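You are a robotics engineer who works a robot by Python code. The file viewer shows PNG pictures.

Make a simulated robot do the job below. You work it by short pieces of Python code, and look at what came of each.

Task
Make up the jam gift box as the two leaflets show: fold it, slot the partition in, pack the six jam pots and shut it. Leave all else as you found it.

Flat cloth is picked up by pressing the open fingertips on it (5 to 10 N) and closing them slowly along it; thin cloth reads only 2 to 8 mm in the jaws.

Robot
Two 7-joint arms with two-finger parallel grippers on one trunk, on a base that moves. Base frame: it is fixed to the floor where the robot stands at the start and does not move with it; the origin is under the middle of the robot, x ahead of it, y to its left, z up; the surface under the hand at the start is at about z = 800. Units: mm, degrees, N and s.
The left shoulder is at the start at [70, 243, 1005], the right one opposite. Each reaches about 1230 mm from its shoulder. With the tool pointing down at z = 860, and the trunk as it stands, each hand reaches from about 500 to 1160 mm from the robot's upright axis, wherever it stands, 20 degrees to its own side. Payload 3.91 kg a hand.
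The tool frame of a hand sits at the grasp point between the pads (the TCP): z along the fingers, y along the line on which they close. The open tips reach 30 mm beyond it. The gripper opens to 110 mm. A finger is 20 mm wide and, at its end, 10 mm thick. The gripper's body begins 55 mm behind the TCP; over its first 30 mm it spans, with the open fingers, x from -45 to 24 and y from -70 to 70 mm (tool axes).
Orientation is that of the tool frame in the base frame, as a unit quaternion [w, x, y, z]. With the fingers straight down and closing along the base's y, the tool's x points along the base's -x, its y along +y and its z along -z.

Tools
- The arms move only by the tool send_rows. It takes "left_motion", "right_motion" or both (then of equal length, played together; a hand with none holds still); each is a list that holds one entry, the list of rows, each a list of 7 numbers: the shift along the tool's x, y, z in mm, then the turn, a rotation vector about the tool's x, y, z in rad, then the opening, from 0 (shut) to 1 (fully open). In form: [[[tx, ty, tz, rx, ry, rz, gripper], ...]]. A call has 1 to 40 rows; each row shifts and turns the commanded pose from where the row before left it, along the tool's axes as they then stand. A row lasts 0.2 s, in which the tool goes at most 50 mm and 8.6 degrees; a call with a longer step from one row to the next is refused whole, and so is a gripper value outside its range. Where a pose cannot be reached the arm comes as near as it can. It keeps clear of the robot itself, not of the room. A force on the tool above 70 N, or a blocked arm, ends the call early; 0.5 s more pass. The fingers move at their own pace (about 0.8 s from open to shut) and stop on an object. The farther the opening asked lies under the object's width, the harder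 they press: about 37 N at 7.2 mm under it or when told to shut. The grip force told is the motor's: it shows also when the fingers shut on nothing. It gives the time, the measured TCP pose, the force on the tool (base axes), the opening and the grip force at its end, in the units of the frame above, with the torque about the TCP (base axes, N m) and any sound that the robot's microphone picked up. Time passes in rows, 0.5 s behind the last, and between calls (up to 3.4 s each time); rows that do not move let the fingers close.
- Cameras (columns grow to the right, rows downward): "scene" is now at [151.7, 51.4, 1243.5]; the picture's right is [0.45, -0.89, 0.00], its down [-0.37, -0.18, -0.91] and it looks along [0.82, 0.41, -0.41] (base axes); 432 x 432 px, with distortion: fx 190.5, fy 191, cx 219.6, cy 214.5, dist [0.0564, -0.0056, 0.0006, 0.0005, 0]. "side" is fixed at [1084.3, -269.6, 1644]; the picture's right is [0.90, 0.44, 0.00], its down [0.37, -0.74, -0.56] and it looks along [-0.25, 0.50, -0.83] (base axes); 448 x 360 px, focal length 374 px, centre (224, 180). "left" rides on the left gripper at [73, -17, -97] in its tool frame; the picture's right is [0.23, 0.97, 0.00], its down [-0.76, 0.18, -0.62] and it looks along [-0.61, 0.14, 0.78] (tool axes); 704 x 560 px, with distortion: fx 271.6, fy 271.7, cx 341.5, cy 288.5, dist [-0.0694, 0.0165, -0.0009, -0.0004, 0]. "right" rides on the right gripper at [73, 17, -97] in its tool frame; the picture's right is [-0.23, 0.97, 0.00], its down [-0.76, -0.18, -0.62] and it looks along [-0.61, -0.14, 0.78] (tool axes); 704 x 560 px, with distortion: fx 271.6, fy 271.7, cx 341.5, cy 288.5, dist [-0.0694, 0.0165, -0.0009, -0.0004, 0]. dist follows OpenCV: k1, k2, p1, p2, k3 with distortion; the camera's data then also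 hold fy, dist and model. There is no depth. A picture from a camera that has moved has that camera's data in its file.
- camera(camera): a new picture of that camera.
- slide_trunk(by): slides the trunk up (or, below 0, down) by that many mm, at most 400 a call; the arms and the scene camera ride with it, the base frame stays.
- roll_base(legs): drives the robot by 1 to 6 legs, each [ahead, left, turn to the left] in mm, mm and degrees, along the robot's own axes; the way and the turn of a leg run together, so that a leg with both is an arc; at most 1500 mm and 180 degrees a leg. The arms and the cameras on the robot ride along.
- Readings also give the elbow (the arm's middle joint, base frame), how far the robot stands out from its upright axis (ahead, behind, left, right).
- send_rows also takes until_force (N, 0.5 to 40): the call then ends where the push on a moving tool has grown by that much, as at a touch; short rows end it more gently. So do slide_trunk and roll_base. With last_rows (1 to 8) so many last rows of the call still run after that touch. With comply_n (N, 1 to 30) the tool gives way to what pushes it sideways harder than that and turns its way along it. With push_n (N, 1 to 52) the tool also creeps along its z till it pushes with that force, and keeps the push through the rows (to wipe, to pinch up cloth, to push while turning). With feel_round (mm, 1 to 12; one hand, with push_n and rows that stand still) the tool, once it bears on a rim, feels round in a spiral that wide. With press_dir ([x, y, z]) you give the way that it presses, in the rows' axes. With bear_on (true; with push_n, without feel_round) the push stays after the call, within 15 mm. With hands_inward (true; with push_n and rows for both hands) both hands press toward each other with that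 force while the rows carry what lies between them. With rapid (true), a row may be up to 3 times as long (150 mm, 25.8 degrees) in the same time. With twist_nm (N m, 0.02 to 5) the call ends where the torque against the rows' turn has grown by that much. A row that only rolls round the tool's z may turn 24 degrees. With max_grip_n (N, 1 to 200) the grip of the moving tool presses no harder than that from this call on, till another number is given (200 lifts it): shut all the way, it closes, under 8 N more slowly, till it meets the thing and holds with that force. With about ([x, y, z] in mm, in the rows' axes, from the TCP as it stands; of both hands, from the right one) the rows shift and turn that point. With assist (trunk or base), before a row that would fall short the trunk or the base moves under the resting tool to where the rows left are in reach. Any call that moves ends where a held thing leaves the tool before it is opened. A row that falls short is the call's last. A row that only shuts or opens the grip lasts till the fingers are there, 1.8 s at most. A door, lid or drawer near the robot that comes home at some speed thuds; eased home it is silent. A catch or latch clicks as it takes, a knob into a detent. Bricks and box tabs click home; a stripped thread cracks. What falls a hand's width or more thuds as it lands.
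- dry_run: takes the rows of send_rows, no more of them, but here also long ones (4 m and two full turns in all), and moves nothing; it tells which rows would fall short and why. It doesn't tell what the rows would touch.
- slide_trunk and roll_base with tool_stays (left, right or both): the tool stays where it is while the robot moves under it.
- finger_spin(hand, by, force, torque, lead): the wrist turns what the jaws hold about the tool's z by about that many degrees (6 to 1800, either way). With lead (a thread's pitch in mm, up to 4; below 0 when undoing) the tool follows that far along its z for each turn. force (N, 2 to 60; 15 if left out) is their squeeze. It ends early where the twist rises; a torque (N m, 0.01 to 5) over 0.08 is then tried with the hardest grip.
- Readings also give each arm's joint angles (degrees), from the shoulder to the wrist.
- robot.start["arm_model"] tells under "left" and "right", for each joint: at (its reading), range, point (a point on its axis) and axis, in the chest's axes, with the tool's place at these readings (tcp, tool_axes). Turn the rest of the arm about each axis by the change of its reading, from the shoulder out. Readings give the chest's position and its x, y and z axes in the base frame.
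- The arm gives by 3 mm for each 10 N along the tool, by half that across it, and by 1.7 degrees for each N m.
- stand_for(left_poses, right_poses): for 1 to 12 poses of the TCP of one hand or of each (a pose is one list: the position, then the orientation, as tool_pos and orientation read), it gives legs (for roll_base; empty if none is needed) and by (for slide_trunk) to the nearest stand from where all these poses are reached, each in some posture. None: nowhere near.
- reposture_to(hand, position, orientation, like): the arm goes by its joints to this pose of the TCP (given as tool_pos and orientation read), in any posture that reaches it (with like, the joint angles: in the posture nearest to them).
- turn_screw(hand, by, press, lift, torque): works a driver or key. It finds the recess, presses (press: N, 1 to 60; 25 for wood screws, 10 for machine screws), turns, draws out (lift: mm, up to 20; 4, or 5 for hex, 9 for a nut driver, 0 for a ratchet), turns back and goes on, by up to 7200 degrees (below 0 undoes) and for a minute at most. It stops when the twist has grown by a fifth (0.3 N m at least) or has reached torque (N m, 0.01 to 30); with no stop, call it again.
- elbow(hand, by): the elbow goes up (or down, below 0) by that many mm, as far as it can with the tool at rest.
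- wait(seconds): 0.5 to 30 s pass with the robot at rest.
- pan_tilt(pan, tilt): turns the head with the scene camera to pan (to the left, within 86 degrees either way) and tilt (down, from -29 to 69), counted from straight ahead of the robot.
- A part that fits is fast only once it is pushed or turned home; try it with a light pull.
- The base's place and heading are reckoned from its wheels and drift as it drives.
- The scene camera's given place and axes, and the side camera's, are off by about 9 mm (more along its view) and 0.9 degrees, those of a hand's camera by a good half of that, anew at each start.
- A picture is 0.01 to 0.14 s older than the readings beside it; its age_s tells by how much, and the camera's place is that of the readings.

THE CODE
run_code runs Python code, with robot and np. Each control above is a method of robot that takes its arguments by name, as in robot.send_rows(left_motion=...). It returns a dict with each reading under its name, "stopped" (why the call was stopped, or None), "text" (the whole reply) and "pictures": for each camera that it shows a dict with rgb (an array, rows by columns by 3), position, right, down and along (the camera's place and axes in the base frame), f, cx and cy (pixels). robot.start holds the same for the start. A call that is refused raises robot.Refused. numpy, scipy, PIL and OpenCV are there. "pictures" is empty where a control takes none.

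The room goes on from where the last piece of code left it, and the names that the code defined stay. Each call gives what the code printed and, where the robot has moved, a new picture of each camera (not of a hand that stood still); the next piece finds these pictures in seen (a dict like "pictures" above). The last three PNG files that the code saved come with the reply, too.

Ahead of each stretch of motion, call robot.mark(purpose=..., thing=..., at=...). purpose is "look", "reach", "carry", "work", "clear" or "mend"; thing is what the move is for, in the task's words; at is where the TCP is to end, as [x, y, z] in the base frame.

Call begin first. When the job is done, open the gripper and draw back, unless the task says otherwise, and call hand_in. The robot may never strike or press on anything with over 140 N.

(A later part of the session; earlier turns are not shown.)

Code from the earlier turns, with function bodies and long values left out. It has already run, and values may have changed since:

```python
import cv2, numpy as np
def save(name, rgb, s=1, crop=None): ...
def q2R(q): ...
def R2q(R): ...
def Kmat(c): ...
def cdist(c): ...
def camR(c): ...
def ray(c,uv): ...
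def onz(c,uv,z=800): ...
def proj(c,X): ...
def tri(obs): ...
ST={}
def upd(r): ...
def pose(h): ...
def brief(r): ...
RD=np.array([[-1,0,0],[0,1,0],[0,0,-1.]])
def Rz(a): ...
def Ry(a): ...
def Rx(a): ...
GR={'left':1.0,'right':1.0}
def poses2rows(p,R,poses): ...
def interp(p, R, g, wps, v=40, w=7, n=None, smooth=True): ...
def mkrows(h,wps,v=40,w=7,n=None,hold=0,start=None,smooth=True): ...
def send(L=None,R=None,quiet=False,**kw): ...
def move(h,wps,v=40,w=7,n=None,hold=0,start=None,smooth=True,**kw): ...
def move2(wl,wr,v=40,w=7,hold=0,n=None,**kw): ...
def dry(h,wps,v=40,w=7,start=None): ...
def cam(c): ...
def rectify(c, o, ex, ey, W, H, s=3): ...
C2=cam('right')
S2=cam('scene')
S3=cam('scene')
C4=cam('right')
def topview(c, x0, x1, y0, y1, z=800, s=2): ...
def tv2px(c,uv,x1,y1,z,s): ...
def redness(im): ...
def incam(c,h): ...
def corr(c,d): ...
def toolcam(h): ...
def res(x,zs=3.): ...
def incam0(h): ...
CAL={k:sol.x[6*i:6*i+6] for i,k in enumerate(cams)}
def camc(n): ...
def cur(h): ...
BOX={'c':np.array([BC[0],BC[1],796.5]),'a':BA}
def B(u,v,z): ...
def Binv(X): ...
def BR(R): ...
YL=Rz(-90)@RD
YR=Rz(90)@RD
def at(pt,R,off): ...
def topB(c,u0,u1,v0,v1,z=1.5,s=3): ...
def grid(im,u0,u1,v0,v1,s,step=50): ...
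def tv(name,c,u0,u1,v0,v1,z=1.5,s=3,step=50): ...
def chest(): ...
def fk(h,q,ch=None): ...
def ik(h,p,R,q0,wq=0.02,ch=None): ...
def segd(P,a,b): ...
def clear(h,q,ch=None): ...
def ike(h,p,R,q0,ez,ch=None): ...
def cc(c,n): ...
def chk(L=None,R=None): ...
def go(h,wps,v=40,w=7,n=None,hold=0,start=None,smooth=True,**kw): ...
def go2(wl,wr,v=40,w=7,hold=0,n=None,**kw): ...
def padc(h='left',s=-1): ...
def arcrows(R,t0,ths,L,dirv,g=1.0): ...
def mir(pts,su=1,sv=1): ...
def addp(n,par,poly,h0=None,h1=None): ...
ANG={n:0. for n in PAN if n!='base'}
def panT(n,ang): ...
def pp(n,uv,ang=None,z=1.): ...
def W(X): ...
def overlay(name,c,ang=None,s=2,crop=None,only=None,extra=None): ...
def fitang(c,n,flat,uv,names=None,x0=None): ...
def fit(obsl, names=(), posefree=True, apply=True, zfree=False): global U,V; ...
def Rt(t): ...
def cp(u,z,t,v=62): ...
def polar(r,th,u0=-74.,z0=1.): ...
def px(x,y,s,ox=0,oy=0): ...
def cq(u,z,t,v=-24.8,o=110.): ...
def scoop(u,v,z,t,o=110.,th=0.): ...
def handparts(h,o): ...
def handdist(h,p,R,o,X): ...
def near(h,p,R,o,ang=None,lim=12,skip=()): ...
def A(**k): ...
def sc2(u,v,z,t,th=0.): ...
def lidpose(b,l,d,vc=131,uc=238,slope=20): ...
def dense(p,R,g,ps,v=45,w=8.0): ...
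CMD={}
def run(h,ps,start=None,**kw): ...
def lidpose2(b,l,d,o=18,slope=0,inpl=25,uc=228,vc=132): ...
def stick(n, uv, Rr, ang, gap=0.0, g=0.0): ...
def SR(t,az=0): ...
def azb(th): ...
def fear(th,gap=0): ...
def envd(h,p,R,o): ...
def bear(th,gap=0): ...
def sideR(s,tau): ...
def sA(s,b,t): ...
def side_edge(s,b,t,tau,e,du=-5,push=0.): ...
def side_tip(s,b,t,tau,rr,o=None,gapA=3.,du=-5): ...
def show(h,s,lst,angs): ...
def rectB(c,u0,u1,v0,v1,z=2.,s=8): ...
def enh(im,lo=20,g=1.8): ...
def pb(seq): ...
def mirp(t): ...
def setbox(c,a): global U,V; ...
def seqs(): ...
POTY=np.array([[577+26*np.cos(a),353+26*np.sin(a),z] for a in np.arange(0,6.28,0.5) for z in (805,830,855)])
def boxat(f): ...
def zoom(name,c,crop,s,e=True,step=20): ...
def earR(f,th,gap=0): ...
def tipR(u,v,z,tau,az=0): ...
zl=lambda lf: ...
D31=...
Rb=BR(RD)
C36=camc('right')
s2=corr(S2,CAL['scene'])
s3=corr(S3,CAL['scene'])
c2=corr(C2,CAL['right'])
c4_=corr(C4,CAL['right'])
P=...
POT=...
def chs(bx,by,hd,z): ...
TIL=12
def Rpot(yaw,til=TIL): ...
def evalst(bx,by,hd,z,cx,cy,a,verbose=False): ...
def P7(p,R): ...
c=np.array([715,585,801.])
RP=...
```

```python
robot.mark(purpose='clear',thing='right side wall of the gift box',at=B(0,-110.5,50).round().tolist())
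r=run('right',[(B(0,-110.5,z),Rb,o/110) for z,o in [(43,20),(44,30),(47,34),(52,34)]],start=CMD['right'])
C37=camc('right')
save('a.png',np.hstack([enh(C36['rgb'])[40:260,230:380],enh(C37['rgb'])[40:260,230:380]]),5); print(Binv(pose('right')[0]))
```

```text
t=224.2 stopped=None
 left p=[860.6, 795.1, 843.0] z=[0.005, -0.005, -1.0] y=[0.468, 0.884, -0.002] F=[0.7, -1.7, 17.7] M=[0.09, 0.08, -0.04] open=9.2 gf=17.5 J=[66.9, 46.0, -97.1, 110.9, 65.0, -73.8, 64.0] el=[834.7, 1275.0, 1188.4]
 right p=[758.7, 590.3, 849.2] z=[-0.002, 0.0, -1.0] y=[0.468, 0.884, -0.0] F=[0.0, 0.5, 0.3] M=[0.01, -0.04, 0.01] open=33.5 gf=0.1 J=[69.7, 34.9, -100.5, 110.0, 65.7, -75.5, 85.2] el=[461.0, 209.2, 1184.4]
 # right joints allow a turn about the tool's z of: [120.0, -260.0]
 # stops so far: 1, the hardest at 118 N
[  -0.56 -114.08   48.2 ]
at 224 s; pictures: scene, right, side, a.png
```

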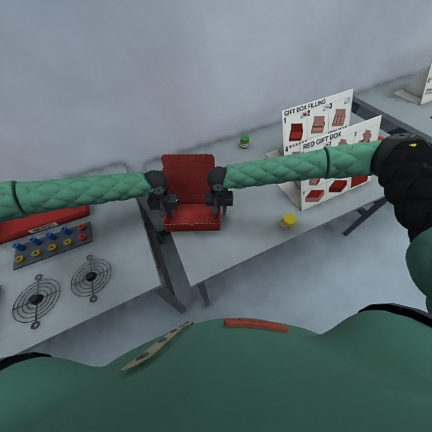

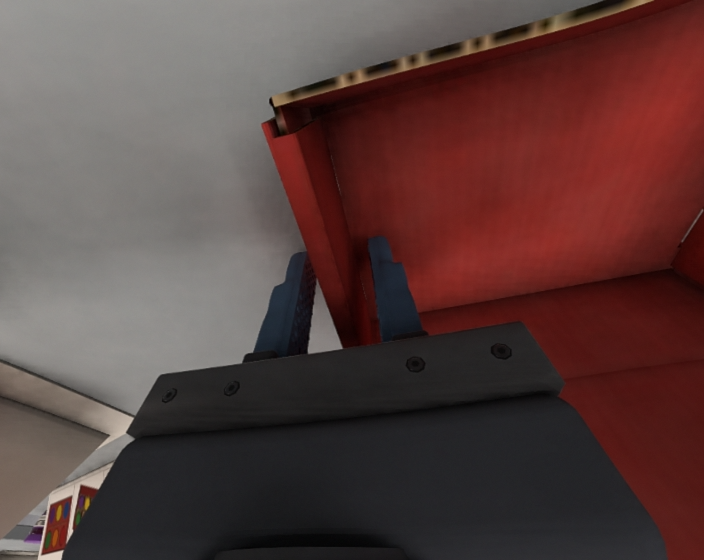

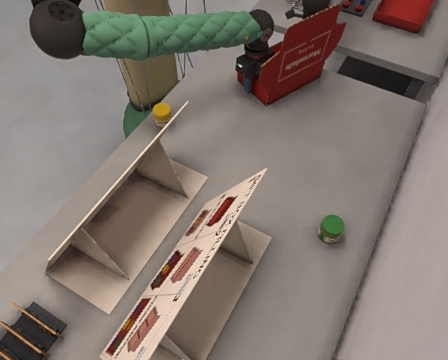

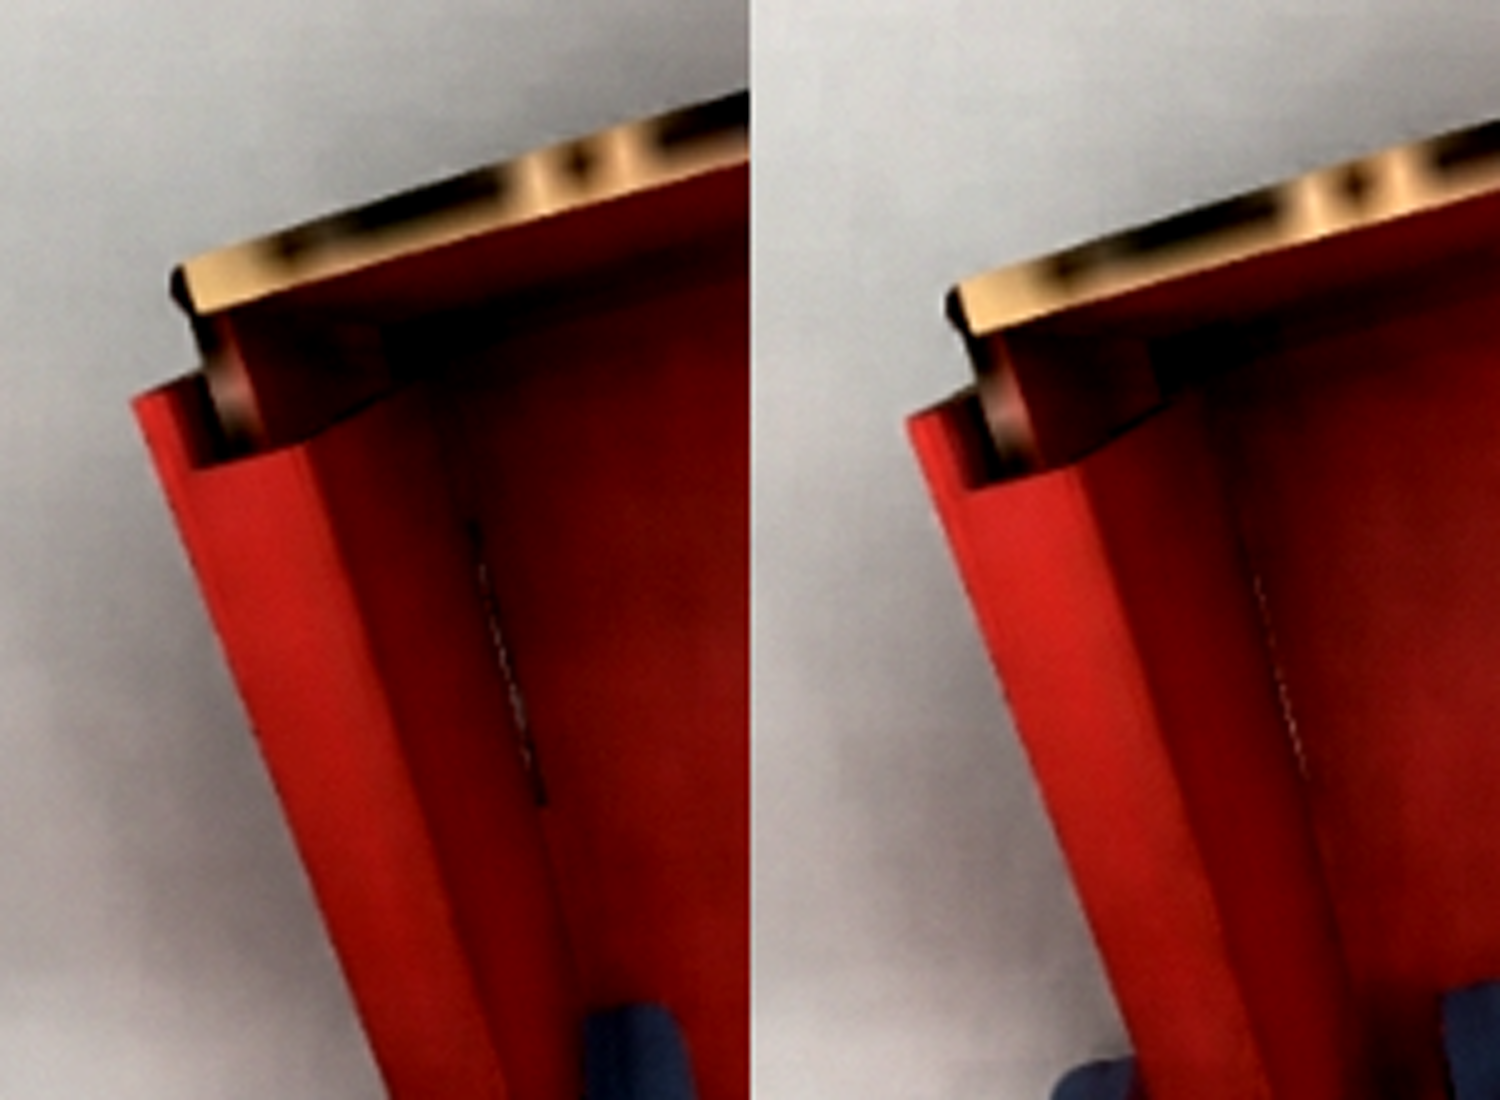

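```python
ANG.update(outR=90,topR=90,inR=90,feR=90,beR=90)
BOX0=dict(c=BOX['c'].copy(),a=BOX['a']); NEWB=((715,585),10.)
STAND=(200.,265.,8.)
def rel2now(p,R,st=STAND):
    x,y,hd=ST['robot x, y, heading']; Rr=Rz(hd-st[2]); return np.array([x,y,0])+Rr@(np.array(p,float)-[st[0],st[1],0]),Rr@R
pT,RT_=rel2now([590,-350,930],Rz(-3)@RD); print(pT)
p0,R0=CMD['right']
n=24
PR=interp(p0,R0,GR['right'],[(p0+[0,0,62],R0,0.3),(np.array([690,520,975.]),R0,0.3),(np.array([530,390,985.]),R0,0.3),(pT,RT_,0.3)],n=n)
fs=np.clip((np.arange(1,n+1)-4)/16,0,1); fs=fs*fs*(3-2*fs)
boxat(0); plb=Binv(CMD['left'][0]); Rlb=Rz(BOX['a']).T@CMD['left'][1]; PL=[]; q=ST['right_joint angles']
for k in range(n):
    boxat(fs[k]); PL.append((B(*(plb+[0,0,4.5*min(1,(k+1)/3)])),BR(Rlb),0.))
    p,R,g=PR[k]; q,e=ike('right',p,R,q,1190); print(k,np.round(p),near('right',p,R,g*110,lim=10),clear('right',q),round(min(handdist('right',p,R,g*110,POTY).values())))
boxat(0)
rowsL=poses2rows(*CMD['left'],PL); rowsR=poses2rows(*CMD['right'],PR); chk(rowsL,rowsR); print('ok',np.linalg.norm(np.array(rowsR)[:,:3],axis=1).max())
```

```text
[222.64 156.05 930.  ]
0 [761. 593. 865.] [] {'upper': 232, 'fore': 140, 'hand': 287} 212
1 [761. 593. 891.] [] {'upper': 237, 'fore': 146, 'hand': 286} 222
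2 [754. 586. 921.] [] {'upper': 249, 'fore': 154, 'hand': 279} 227
3 [733. 564. 939.] [] {'upper': 274, 'fore': 165, 'hand': 256} 213
4 [712. 543. 956.] [] {'upper': 301, 'fore': 177, 'hand': 234} 193
5 [691. 521. 974.] [] {'upper': 328, 'fore': 190, 'hand': 214} 174
6 [664. 499. 977.] [] {'upper': 360, 'fore': 201, 'hand': 196} 149
7 [637. 477. 978.] [] {'upper': 394, 'fore': 212, 'hand': 181} 126
8 [610. 455. 980.] [] {'upper': 430, 'fore': 220, 'hand': 169} 109
9 [583. 433. 982.] [] {'upper': 467, 'fore': 226, 'hand': 161} 100
10 [556. 411. 983.] [] {'upper': 506, 'fore': 230, 'hand': 158} 99
11 [529. 389. 985.] [] {'upper': 546, 'fore': 237, 'hand': 160} 103
12 [501. 368. 980.] [] {'upper': 585, 'fore': 245, 'hand': 164} 102
13 [473. 347. 975.] [] {'upper': 619, 'fore': 256, 'hand': 172} 106
14 [446. 326. 970.] [] {'upper': 644, 'fore': 269, 'hand': 184} 120
15 [418. 305. 965.] [] {'upper': 664, 'fore': 285, 'hand': 198} 140
16 [391. 284. 960.] [] {'upper': 680, 'fore': 303, 'hand': 215} 164
17 [363. 263. 955.] [] {'upper': 692, 'fore': 322, 'hand': 234} 192
18 [336. 242. 950.] [] {'upper': 702, 'fore': 343, 'hand': 255} 216
19 [308. 221. 945.] [] {'upper': 711, 'fore': 364, 'hand': 276} 238
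20 [281. 200. 940.] [] {'upper': 718, 'fore': 385, 'hand': 297} 263
21 [253. 179. 935.] [] {'upper': 725, 'fore': 405, 'hand': 317} 291
22 [232. 163. 932.] [] {'upper': 729, 'fore': 421, 'hand': 333} 312
23 [223. 156. 930.] [] {'upper': 731, 'fore': 428, 'hand': 341} 323
ok 34.9910076621093
at 224 s; pictures: scene, side
```

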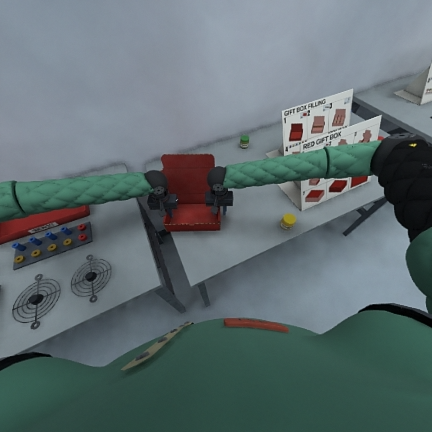

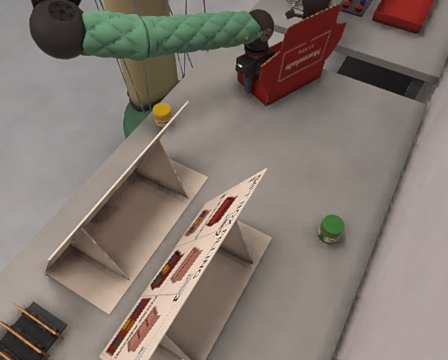

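```python
robot.mark(purpose='carry',thing='folded gift box to its filling place',at=PL[-1][0].round().tolist())
r=send(rowsL,rowsR)
CMD['left']=PL[-1][:2]; CMD['right']=PR[-1][:2]; boxat(1)
L38=camc('left'); D38=camc('side'); S38=camc('scene')
overlay('a.png',L38,s=1.5); overlay('c.png',D38,s=5,crop=(160,0,330,160)); overlay('b.png',S38,s=6,crop=(150,130,300,270))
```

```text
t=230.0 stopped=None
 left p=[689.3, 696.2, 841.7] z=[0.006, -0.001, -1.0] y=[-0.173, 0.985, -0.003] F=[0.3, 2.3, 6.2] M=[0.09, -0.27, 0.05] open=9.2 gf=18.1 J=[58.3, 33.7, -93.7, 118.7, 55.9, -84.4, 120.0] el=[825.4, 1179.2, 1101.2]
 right p=[220.0, 154.8, 924.4] z=[-0.002, 0.001, -1.0] y=[0.548, 0.836, -0.001] F=[0.4, -0.1, -0.2] M=[-0.04, -0.03, -0.02] open=33.5 gf=0.1 J=[69.3, 113.4, -107.6, 127.4, 72.4, -56.2, 28.9] el=[-187.0, 231.3, 1404.8]
 # left joints allow a turn about the tool's z of: [310.0, -90.0]
 # right joints allow a turn about the tool's z of: [150.0, -200.0]
 # stops so far: 1, the hardest at 118 N
at 230 s; pictures: scene, right, left, side, a.png, c.png, b.png
```

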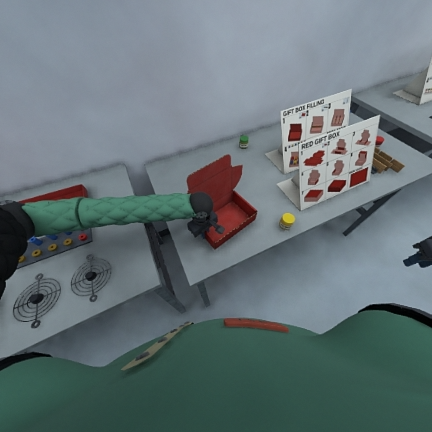

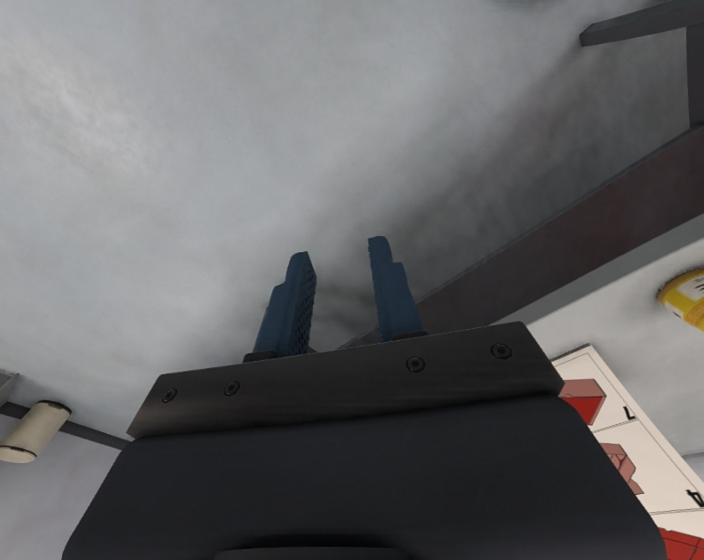

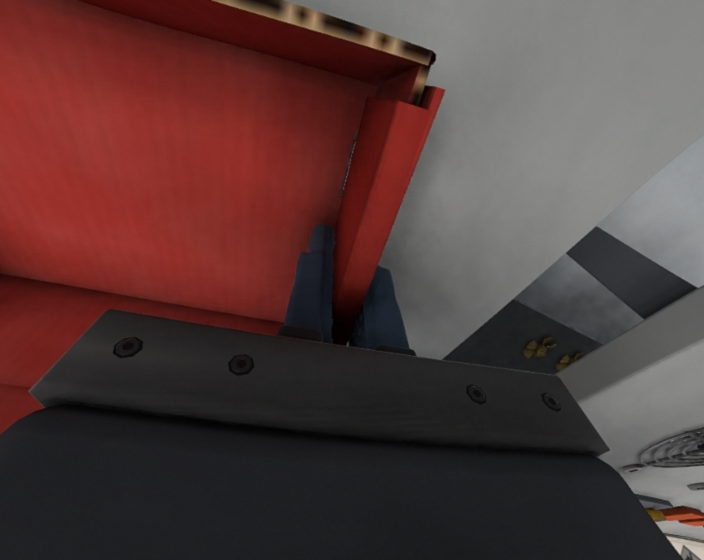

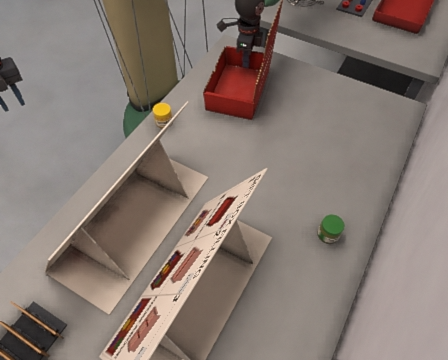

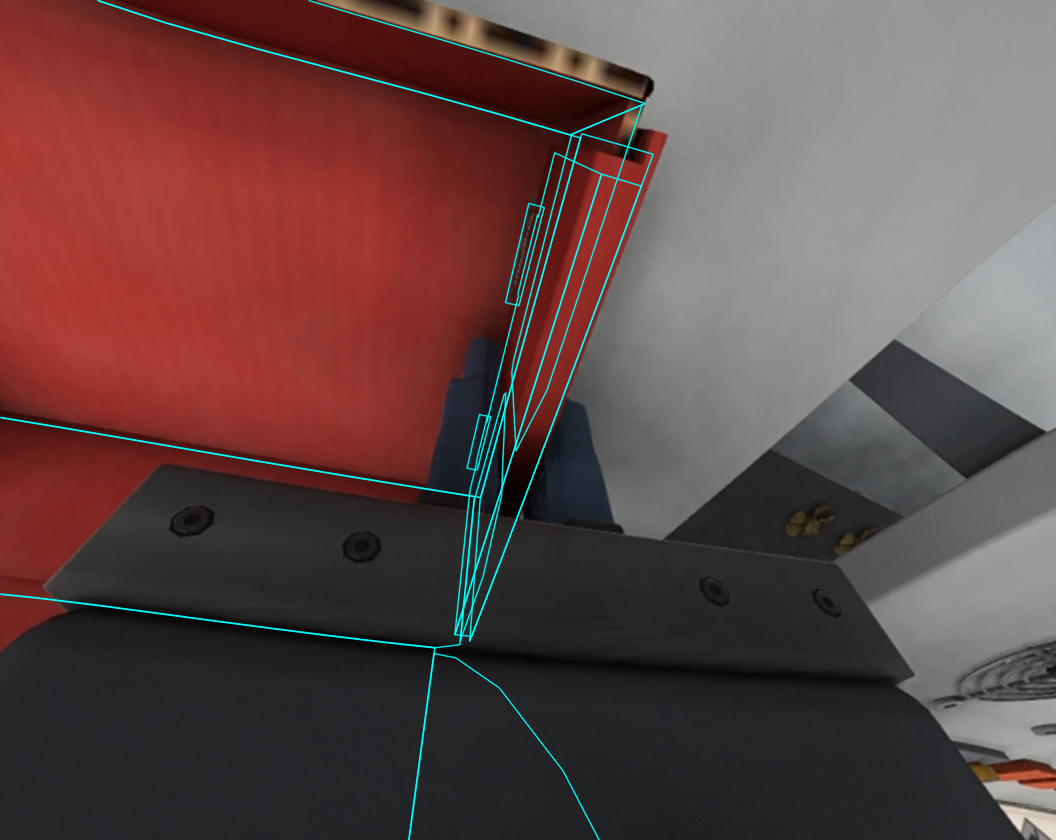

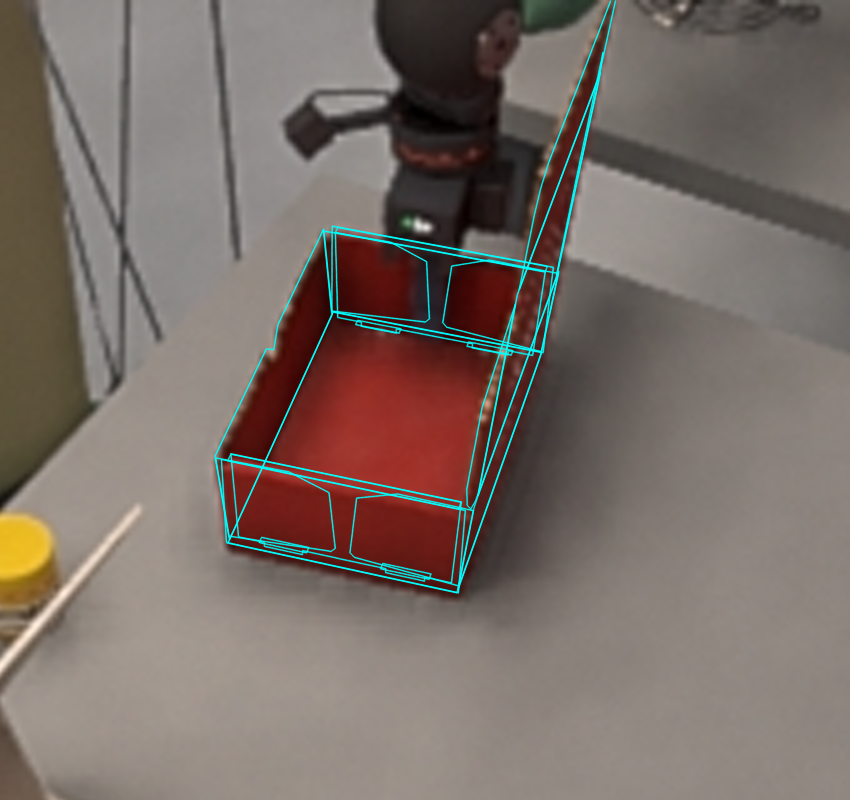

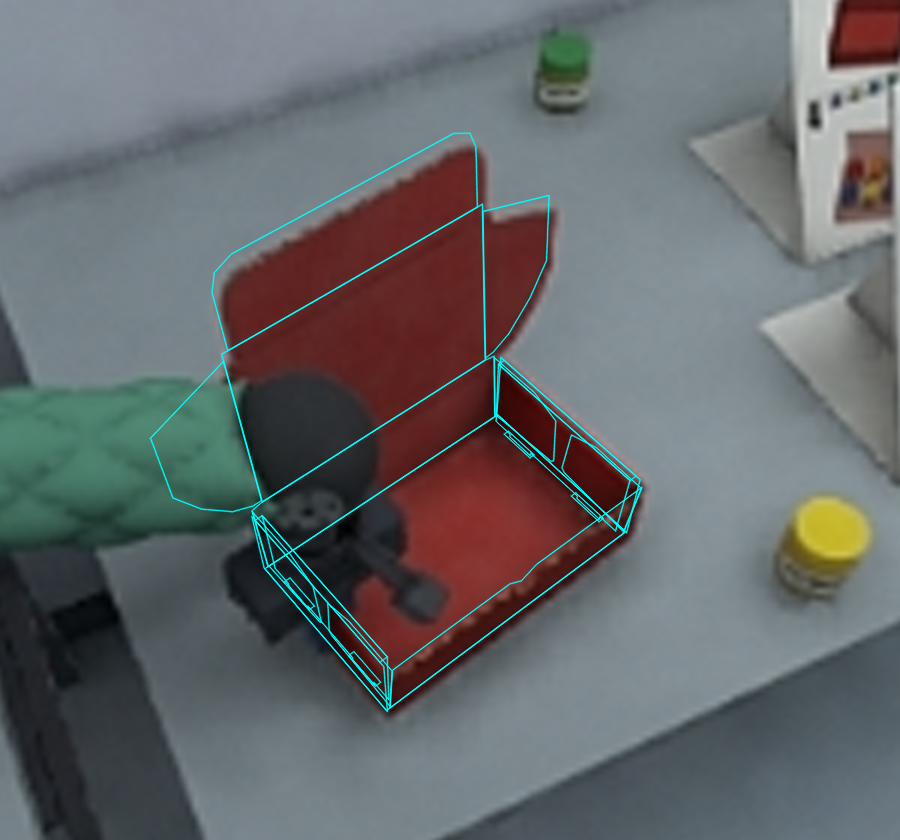

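```python
pl0,Rl0=CMD['left']
robot.mark(purpose='clear',thing='left side wall of the gift box',at=(pl0+[0,0,30]).round().tolist())
r=run('left',[(pl0+[0,0,z],Rl0,o/110) for z,o in [(-1,18),(0,30),(3,34),(12,34),(30,34)]],start=CMD['left'])
L39=camc('left'); D39=camc('side')
save('a.png',np.hstack([enh(L38['rgb'])[20:260,300:460],enh(L39['rgb'])[20:260,300:460]]),4); zoom('b.png',D39,(190,0,300,130),8);
```

```text
t=231.4 stopped=None
 left p=[691.8, 696.0, 870.6] z=[0.006, 0.001, -1.0] y=[-0.173, 0.985, -0.001] F=[-0.2, -0.2, -0.9] M=[0.0, -0.01, 0.0] open=34.4 gf=0.0 J=[59.5, 34.0, -92.2, 120.7, 57.8, -86.6, 120.5] el=[830.3, 1178.2, 1112.4]
 right p=[220.1, 154.7, 924.4] z=[-0.002, 0.001, -1.0] y=[0.548, 0.836, -0.001] F=[0.0, 0.0, 1.0] M=[0.0, -0.01, -0.01] open=33.5 gf=0.1 J=[69.3, 113.5, -107.6, 127.4, 72.4, -56.2, 28.9] el=[-187.0, 231.3, 1404.8]
 # left joints allow a turn about the tool's z of: [310.0, -80.0]
 # stops so far: 1, the hardest at 118 N
at 231 s; pictures: scene, left, side, a.png, b.png
```

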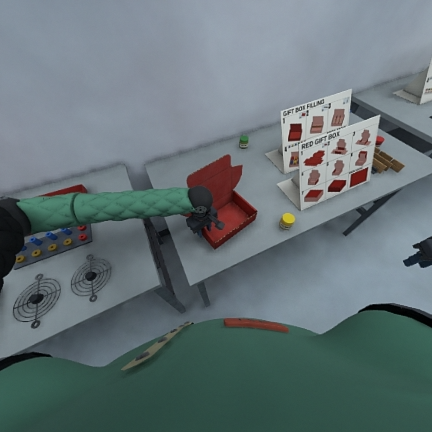

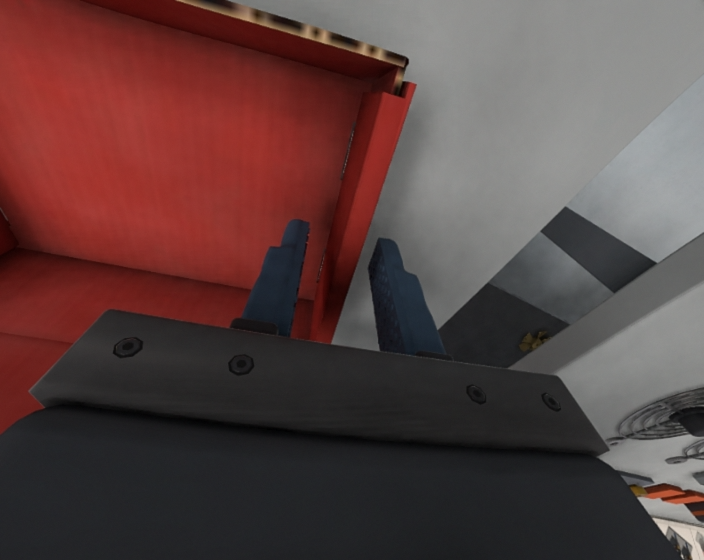

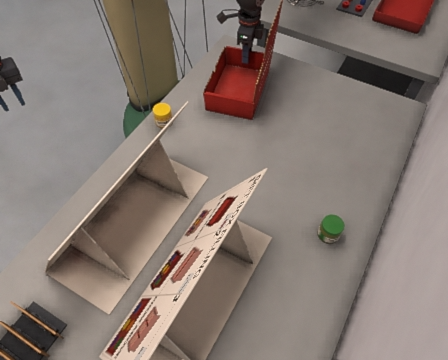

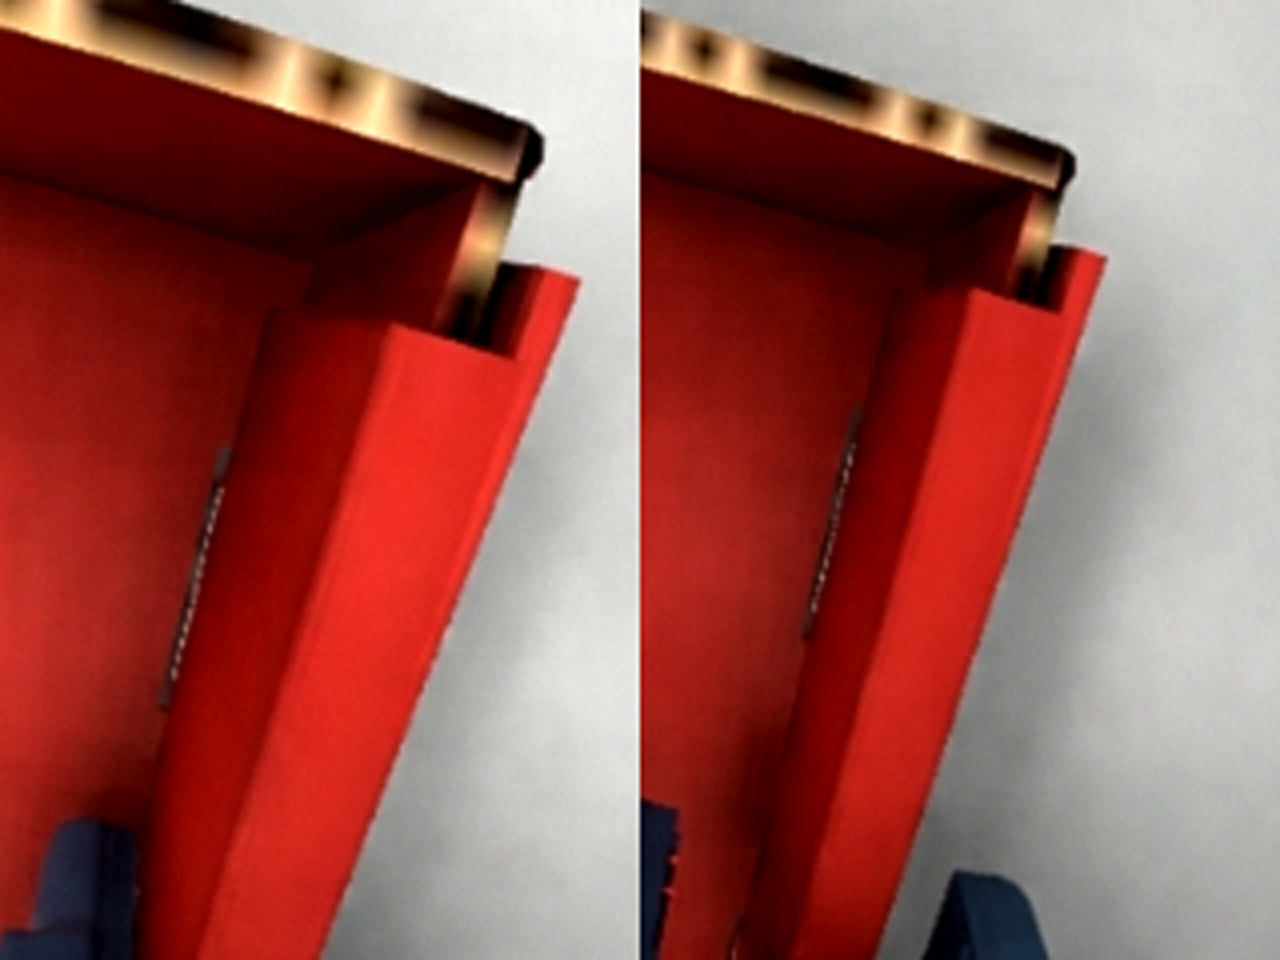

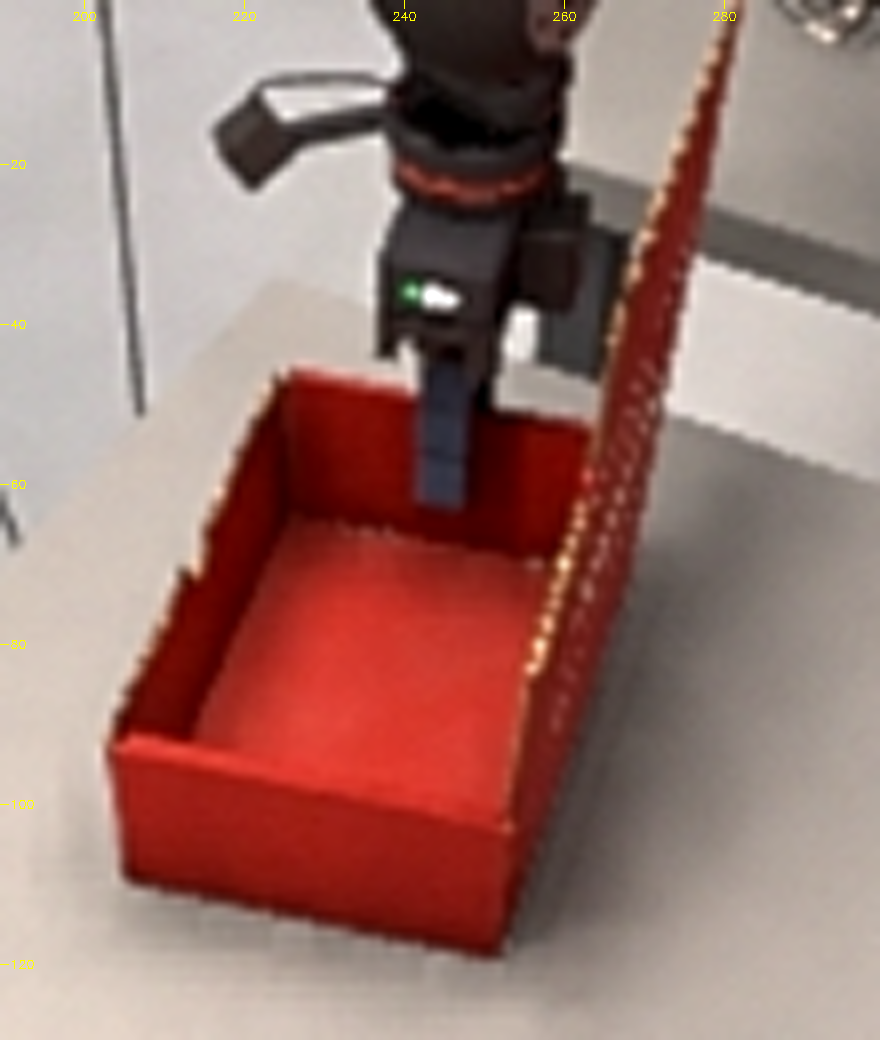

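```python
RHL=BR(Rx(-20)@YL); print(np.round(Rz(BOX['a']).T@RHL,2))
DZ=90
pH,RH_=rel2now(B(-50,170,210)-[0,0,DZ],RHL); print(pH)
p0,R0=CMD['left']
PL=interp(p0,R0,GR['left'],[(p0+[0,0,45],R0,0.25),(B(-35,170,135),R0,0.25),(pH,RH_,0.25)],v=40,w=7); print(len(PL))
for p,R,g in PL: print(np.round(p),near('left',p,R,g*110,lim=20),envd('left',p,R,g*110)[0])
rowsL=poses2rows(*CMD['left'],PL); print(robot.dry_run(left_motion=[rowsL])['text'])
x,y,hd=ST['robot x, y, heading']; turn=STAND[2]-hd; sc_=np.sinc(np.radians(turn/2)/np.pi)
dleg=Rz(-(hd+turn/2))@[STAND[0]-x,STAND[1]-y,0]/sc_; print(dleg,turn)
def along_leg(f,p,R,x=x,y=y,hd=hd,d=dleg,turn=turn):
    t=turn*f; s=np.sinc(np.radians(t/2)/np.pi); c=np.array([x,y,0])+Rz(hd+t/2)@d*f*s
    return c+Rz(t)@(p-[x,y,0]),Rz(t)@R
for f in np.linspace(0,1,11):
    p,R=along_leg(f,pH+[0,0,DZ],RH_); p2,R2=along_leg(f,CMD['right'][0]+[0,0,DZ],CMD['right'][1])
    print(round(f,1),np.round(p),near('left',p,R,30,lim=40),envd('left',p,R,30),np.round(p2),envd('right',p2,R2,33)[1])
```

```text
[[-0.    1.   -0.  ]
 [ 0.94  0.   -0.34]
 [-0.34 -0.   -0.94]]
[ 814.38 1077.04  921.  ]
23
[690. 696. 881.] [('feL', 'tip+', 17.1), ('feL', 'tip-', 14.9), ('beL', 'tip+', 17.2), ('beL', 'tip-', 15.3), ('outL', 'tip+', 14.1), ('outL', 'tip-', 17.9), ('topL', 'tip+', 14.1), ('topL', 'tip-', 11.9), ('topL', 'fin-', 19.4), ('inL', 'tip-', 11.9), ('inL', 'fin-', 19.4)] ('body', 172)
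[690. 696. 910.] [('outL', 'tip+', 14.9), ('outL', 'tip-', 18.1), ('topL', 'tip+', 14.9), ('topL', 'tip-', 13.2), ('inL', 'tip-', 13.2)] ('body', 190)
[670. 722. 925.] [] ('tip+', 179)
[652. 749. 936.] [] ('tip+', 160)
[661. 767. 935.] [] ('tip+', 144)
[670. 785. 934.] [] ('tip+', 128)
[679. 803. 933.] [] ('tip+', 111)
[688. 821. 933.] [] ('tip+', 96)
[697. 839. 932.] [] ('tip+', 83)
[706. 858. 931.] [] ('tip+', 71)
[715. 876. 930.] [] ('tip+', 63)
[724. 894. 929.] [] ('tip+', 59)
[733. 912. 928.] [] ('tip+', 58)
[742. 930. 928.] [] ('tip+', 57)
[751. 948. 927.] [] ('tip+', 56)
[760. 966. 926.] [] ('tip+', 56)
[769. 985. 925.] [] ('tip+', 56)
[ 778. 1003.  924.] [] ('tip+', 55)
[ 787. 1021.  924.] [] ('tip+', 55)
[ 796. 1039.  923.] [] ('tip+', 53)
[ 805. 1057.  922.] [] ('tip+', 54)
[ 811. 1071.  921.] [] ('tip+', 53)
[ 814. 1077.  921.] [] ('tip+', 52)
every row is in reach
[  81.74 -620.72    0.  ] 30.3
0.0 [ 814. 1077. 1011.] [] (('tip+', 142), ('body', 808)) [ 223.  156. 1020.] ('body', 393)
0.1 [ 789. 1049. 1011.] [] (('tip+', 142), ('body', 780)) [ 247.   98. 1020.] ('body', 371)
0.2 [ 765. 1019. 1011.] [] (('tip+', 142), ('body', 751)) [ 274.   40. 1020.] ('body', 347)
0.3 [ 743.  988. 1011.] [] (('tip+', 142), ('body', 721)) [ 304.  -15. 1020.] ('body', 320)
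0.4 [ 722.  955. 1011.] [] (('tip+', 142), ('body', 691)) [ 337.  -69. 1020.] ('body', 292)
0.5 [ 703.  922. 1011.] [] (('tip-', 142), ('body', 661)) [ 373. -121. 1020.] ('tip+', 260)
0.6 [ 686.  888. 1011.] [] (('tip+', 145), ('body', 630)) [ 411. -172. 1020.] ('tip+', 225)
0.7 [ 671.  853. 1011.] [] (('tip+', 156), ('body', 599)) [ 452. -220. 1020.] ('tip+', 189)
0.8 [ 657.  817. 1011.] [] (('tip+', 173), ('tip-', 564)) [ 496. -266. 1020.] ('body', 157)
0.9 [ 646.  781. 1011.] [] (('tip+', 196), ('tip-', 528)) [ 542. -309. 1020.] ('body', 130)
1.0 [ 636.  744. 1011.] [] (('tip+', 222), ('tip-', 491)) [ 590. -350. 1020.] ('body', 121)
at 231 s; pictures: scene, side
```

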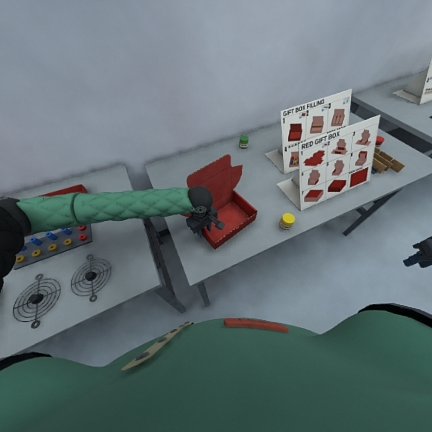

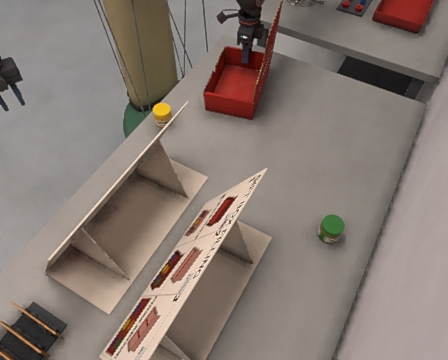

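```python
robot.mark(purpose='reach',thing='long partition strip in the rack',at=[590,-350,1020])
r=upd(robot.slide_trunk(by=DZ)); brief(r)
for h in CMD: CMD[h]=(CMD[h][0]+[0,0,DZ],CMD[h][1])
p0,R0=CMD['left']
PL=interp(p0,R0,GR['left'],[(B(-40,190,185),Rz(-12)@R0,0.25),(pH+[0,0,DZ],RH_,0.25)],v=42,w=8)
print(len(PL),[near('left',p,R,g*110,lim=20) for p,R,g in PL[:8]])
rowsL=poses2rows(p0,R0,PL); chk(rowsL); r=send(rowsL); CMD['left']=PL[-1][:2]
x0,y0,h0=ST['robot x, y, heading']
r=upd(robot.roll_base(legs=[[float(dleg[0]),float(dleg[1]),float(turn)]])); brief(r)
x1,y1,h1=ST['robot x, y, heading']; print(x1,y1,h1)
for h in CMD:
    Rr=Rz(h1-h0); CMD[h]=(np.array([x1,y1,0])+Rr@(CMD[h][0]-[x0,y0,0]),Rr@CMD[h][1]); print(h,CMD[h][0],pose(h)[0])
C40=camc('right'); L40=camc('left'); S40=camc('scene'); D40=camc('side')
overlay('a.png',L40,s=1.5); save('b.png',C40['rgb'],1.5)
```

```text
t=233.0 stopped=None
 left p=[691.1, 695.5, 962.4] z=[0.002, 0.0, -1.0] y=[-0.171, 0.985, -0.0] F=[0.5, 0.4, -0.6] M=[-0.03, -0.03, 0.0] open=34.4 gf=0.1 J=[59.9, 34.0, -92.5, 120.7, 58.0, -86.4, 120.7] el=[831.4, 1176.1, 1202.8]
 right p=[221.3, 154.4, 1014.3] z=[-0.002, 0.001, -1.0] y=[0.548, 0.836, -0.001] F=[-0.5, -0.4, -0.2] M=[-0.01, 0.03, 0.02] open=33.5 gf=0.0 J=[69.9, 113.7, -107.9, 127.5, 72.4, -56.5, 28.8] el=[-190.1, 234.3, 1496.0]
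 # stops so far: 1, the hardest at 118 N
18 [[], [], [], [], [], [], [], []]
t=237.1 stopped=None
 left p=[814.3, 1078.2, 1013.1] z=[-0.117, -0.324, -0.939] y=[0.94, -0.342, 0.001] F=[0.5, -0.3, 0.5] M=[-0.02, 0.03, -0.01] open=27.0 gf=0.1 J=[76.0, 84.9, -107.2, 125.7, 86.6, -51.8, -51.1] el=[630.8, 1545.8, 1406.2]
 right p=[220.3, 154.7, 1015.3] z=[-0.002, 0.001, -1.0] y=[0.548, 0.836, -0.001] F=[0.5, -0.4, 0.7] M=[0.03, 0.0, 0.0] open=33.5 gf=0.1 J=[69.2, 113.4, -107.3, 127.1, 73.0, -56.3, 28.5] el=[-186.7, 227.4, 1496.8]
 # left joints allow a turn about the tool's z of: [120.0, -220.0]
 # stops so far: 1, the hardest at 118 N
t=241.3 stopped=None
 left p=[624.9, 737.6, 1012.3] z=[0.064, -0.339, -0.938] y=[0.982, 0.189, -0.001] F=[-0.1, 0.0, 0.0] M=[0.03, -0.03, -0.01] open=27.0 gf=0.0 J=[76.0, 84.9, -107.2, 125.7, 86.5, -51.8, -51.0] el=[228.6, 1042.6, 1407.4]
 right p=[587.3, -359.6, 1018.0] z=[-0.002, 0.0, -1.0] y=[0.042, 0.999, -0.0] F=[-0.4, 0.0, -1.0] M=[-0.02, 0.02, 0.01] open=33.5 gf=0.0 J=[69.2, 113.5, -107.3, 127.2, 73.0, -56.3, 28.5] el=[200.6, -509.1, 1497.2]
 # stops so far: 1, the hardest at 118 N
191.2 250.5 8.2
left [ 625.77  730.75 1011.  ] [ 624.9  737.6 1012.3]
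right [ 583.34 -363.13 1020.  ] [ 587.3 -359.6 1018. ]
at 241 s; pictures: scene, right, left, side, a.png, b.png
```

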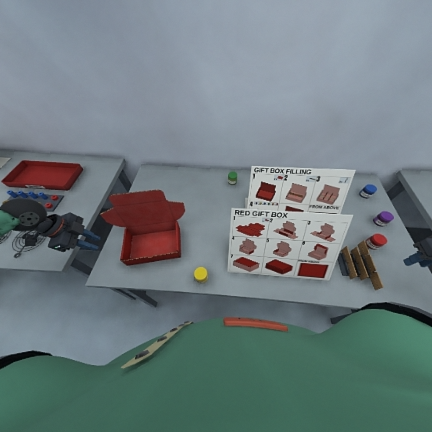

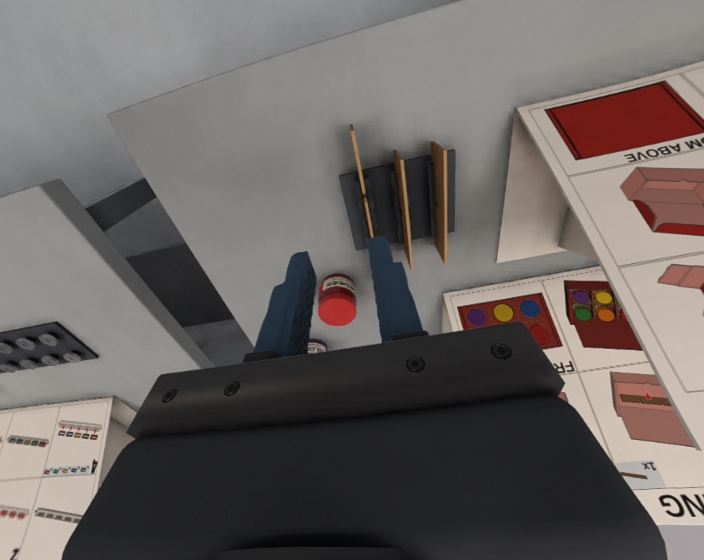

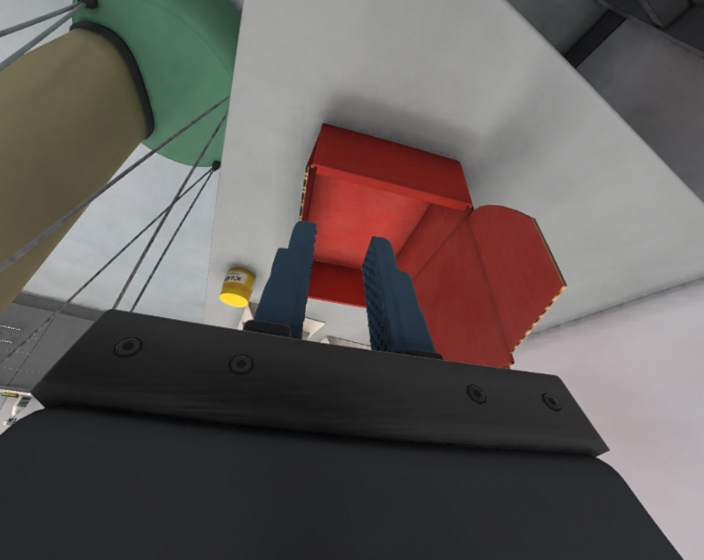

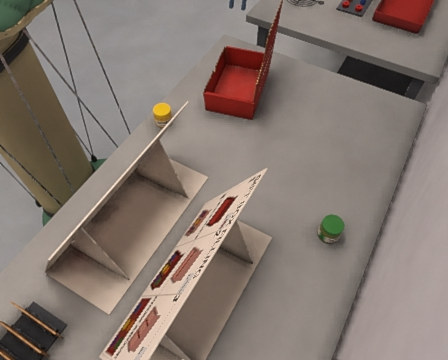

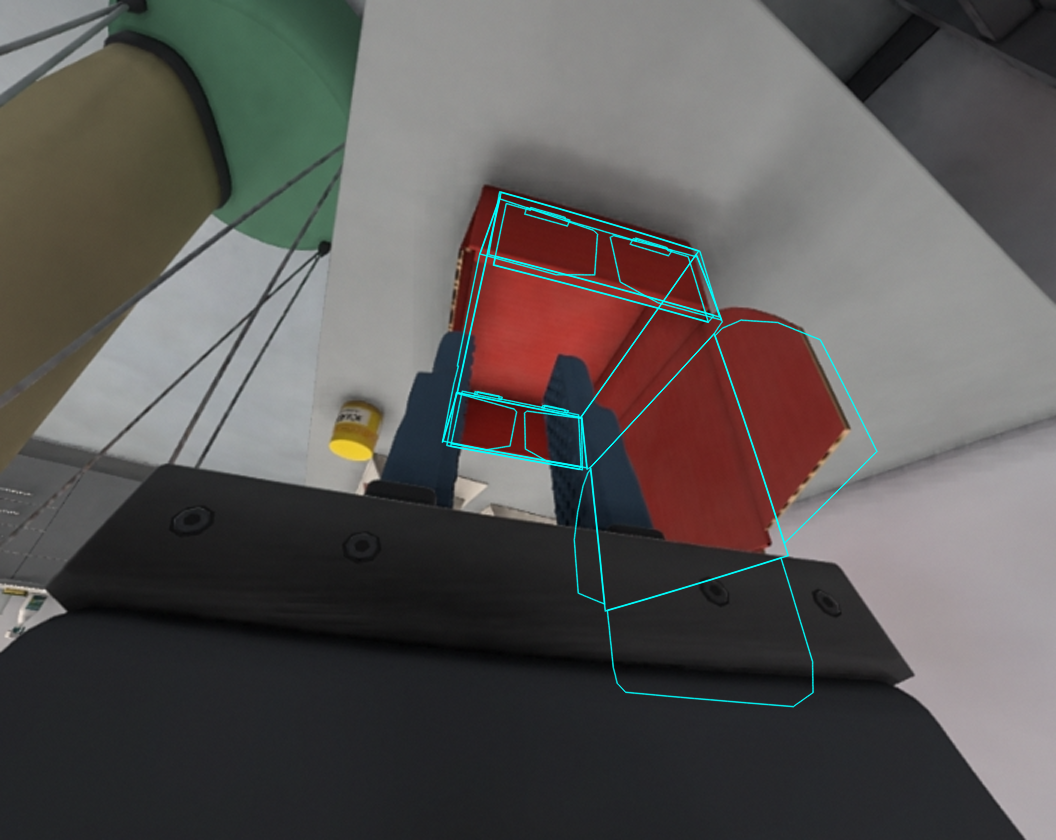

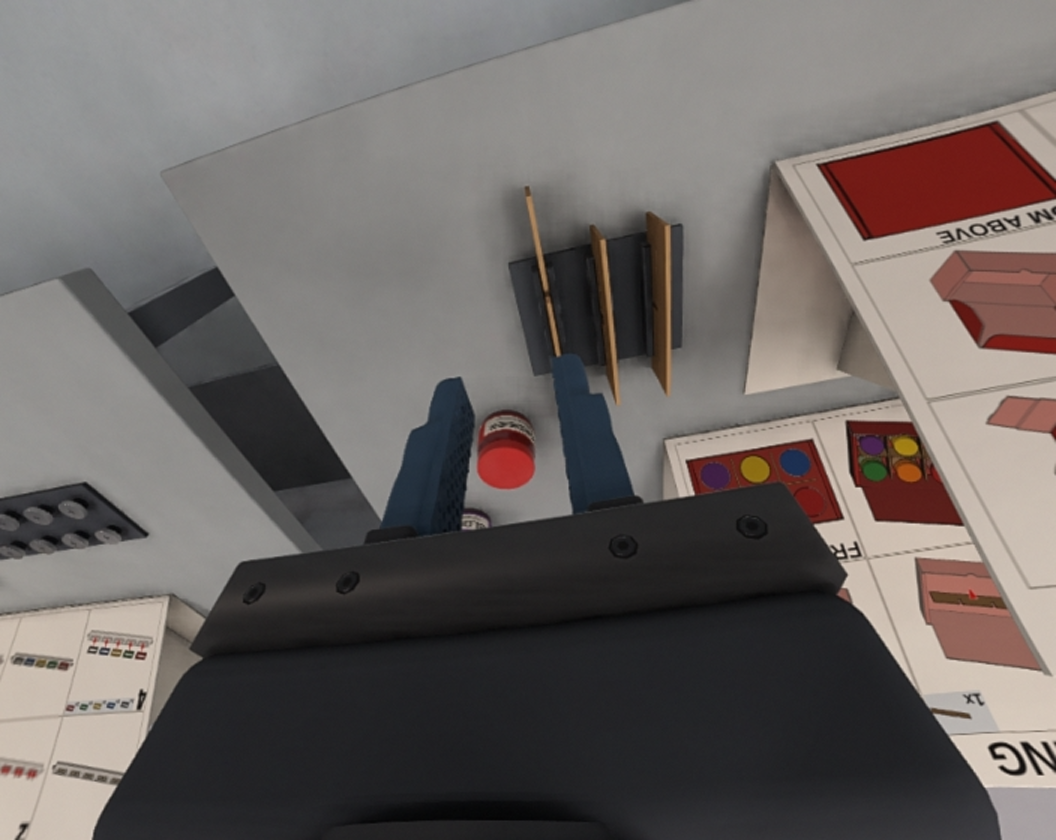

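```python
for h in CMD: CMD[h]=pose(h)
zoom('a.png',C40,(300,110,470,335),5,step=10); zoom('b.png',L40,(210,110,580,380),3.5); zoom('c.png',S40,(95,160,400,300),4.5);
```

```text
at 241 s; pictures: a.png, b.png, c.png
```

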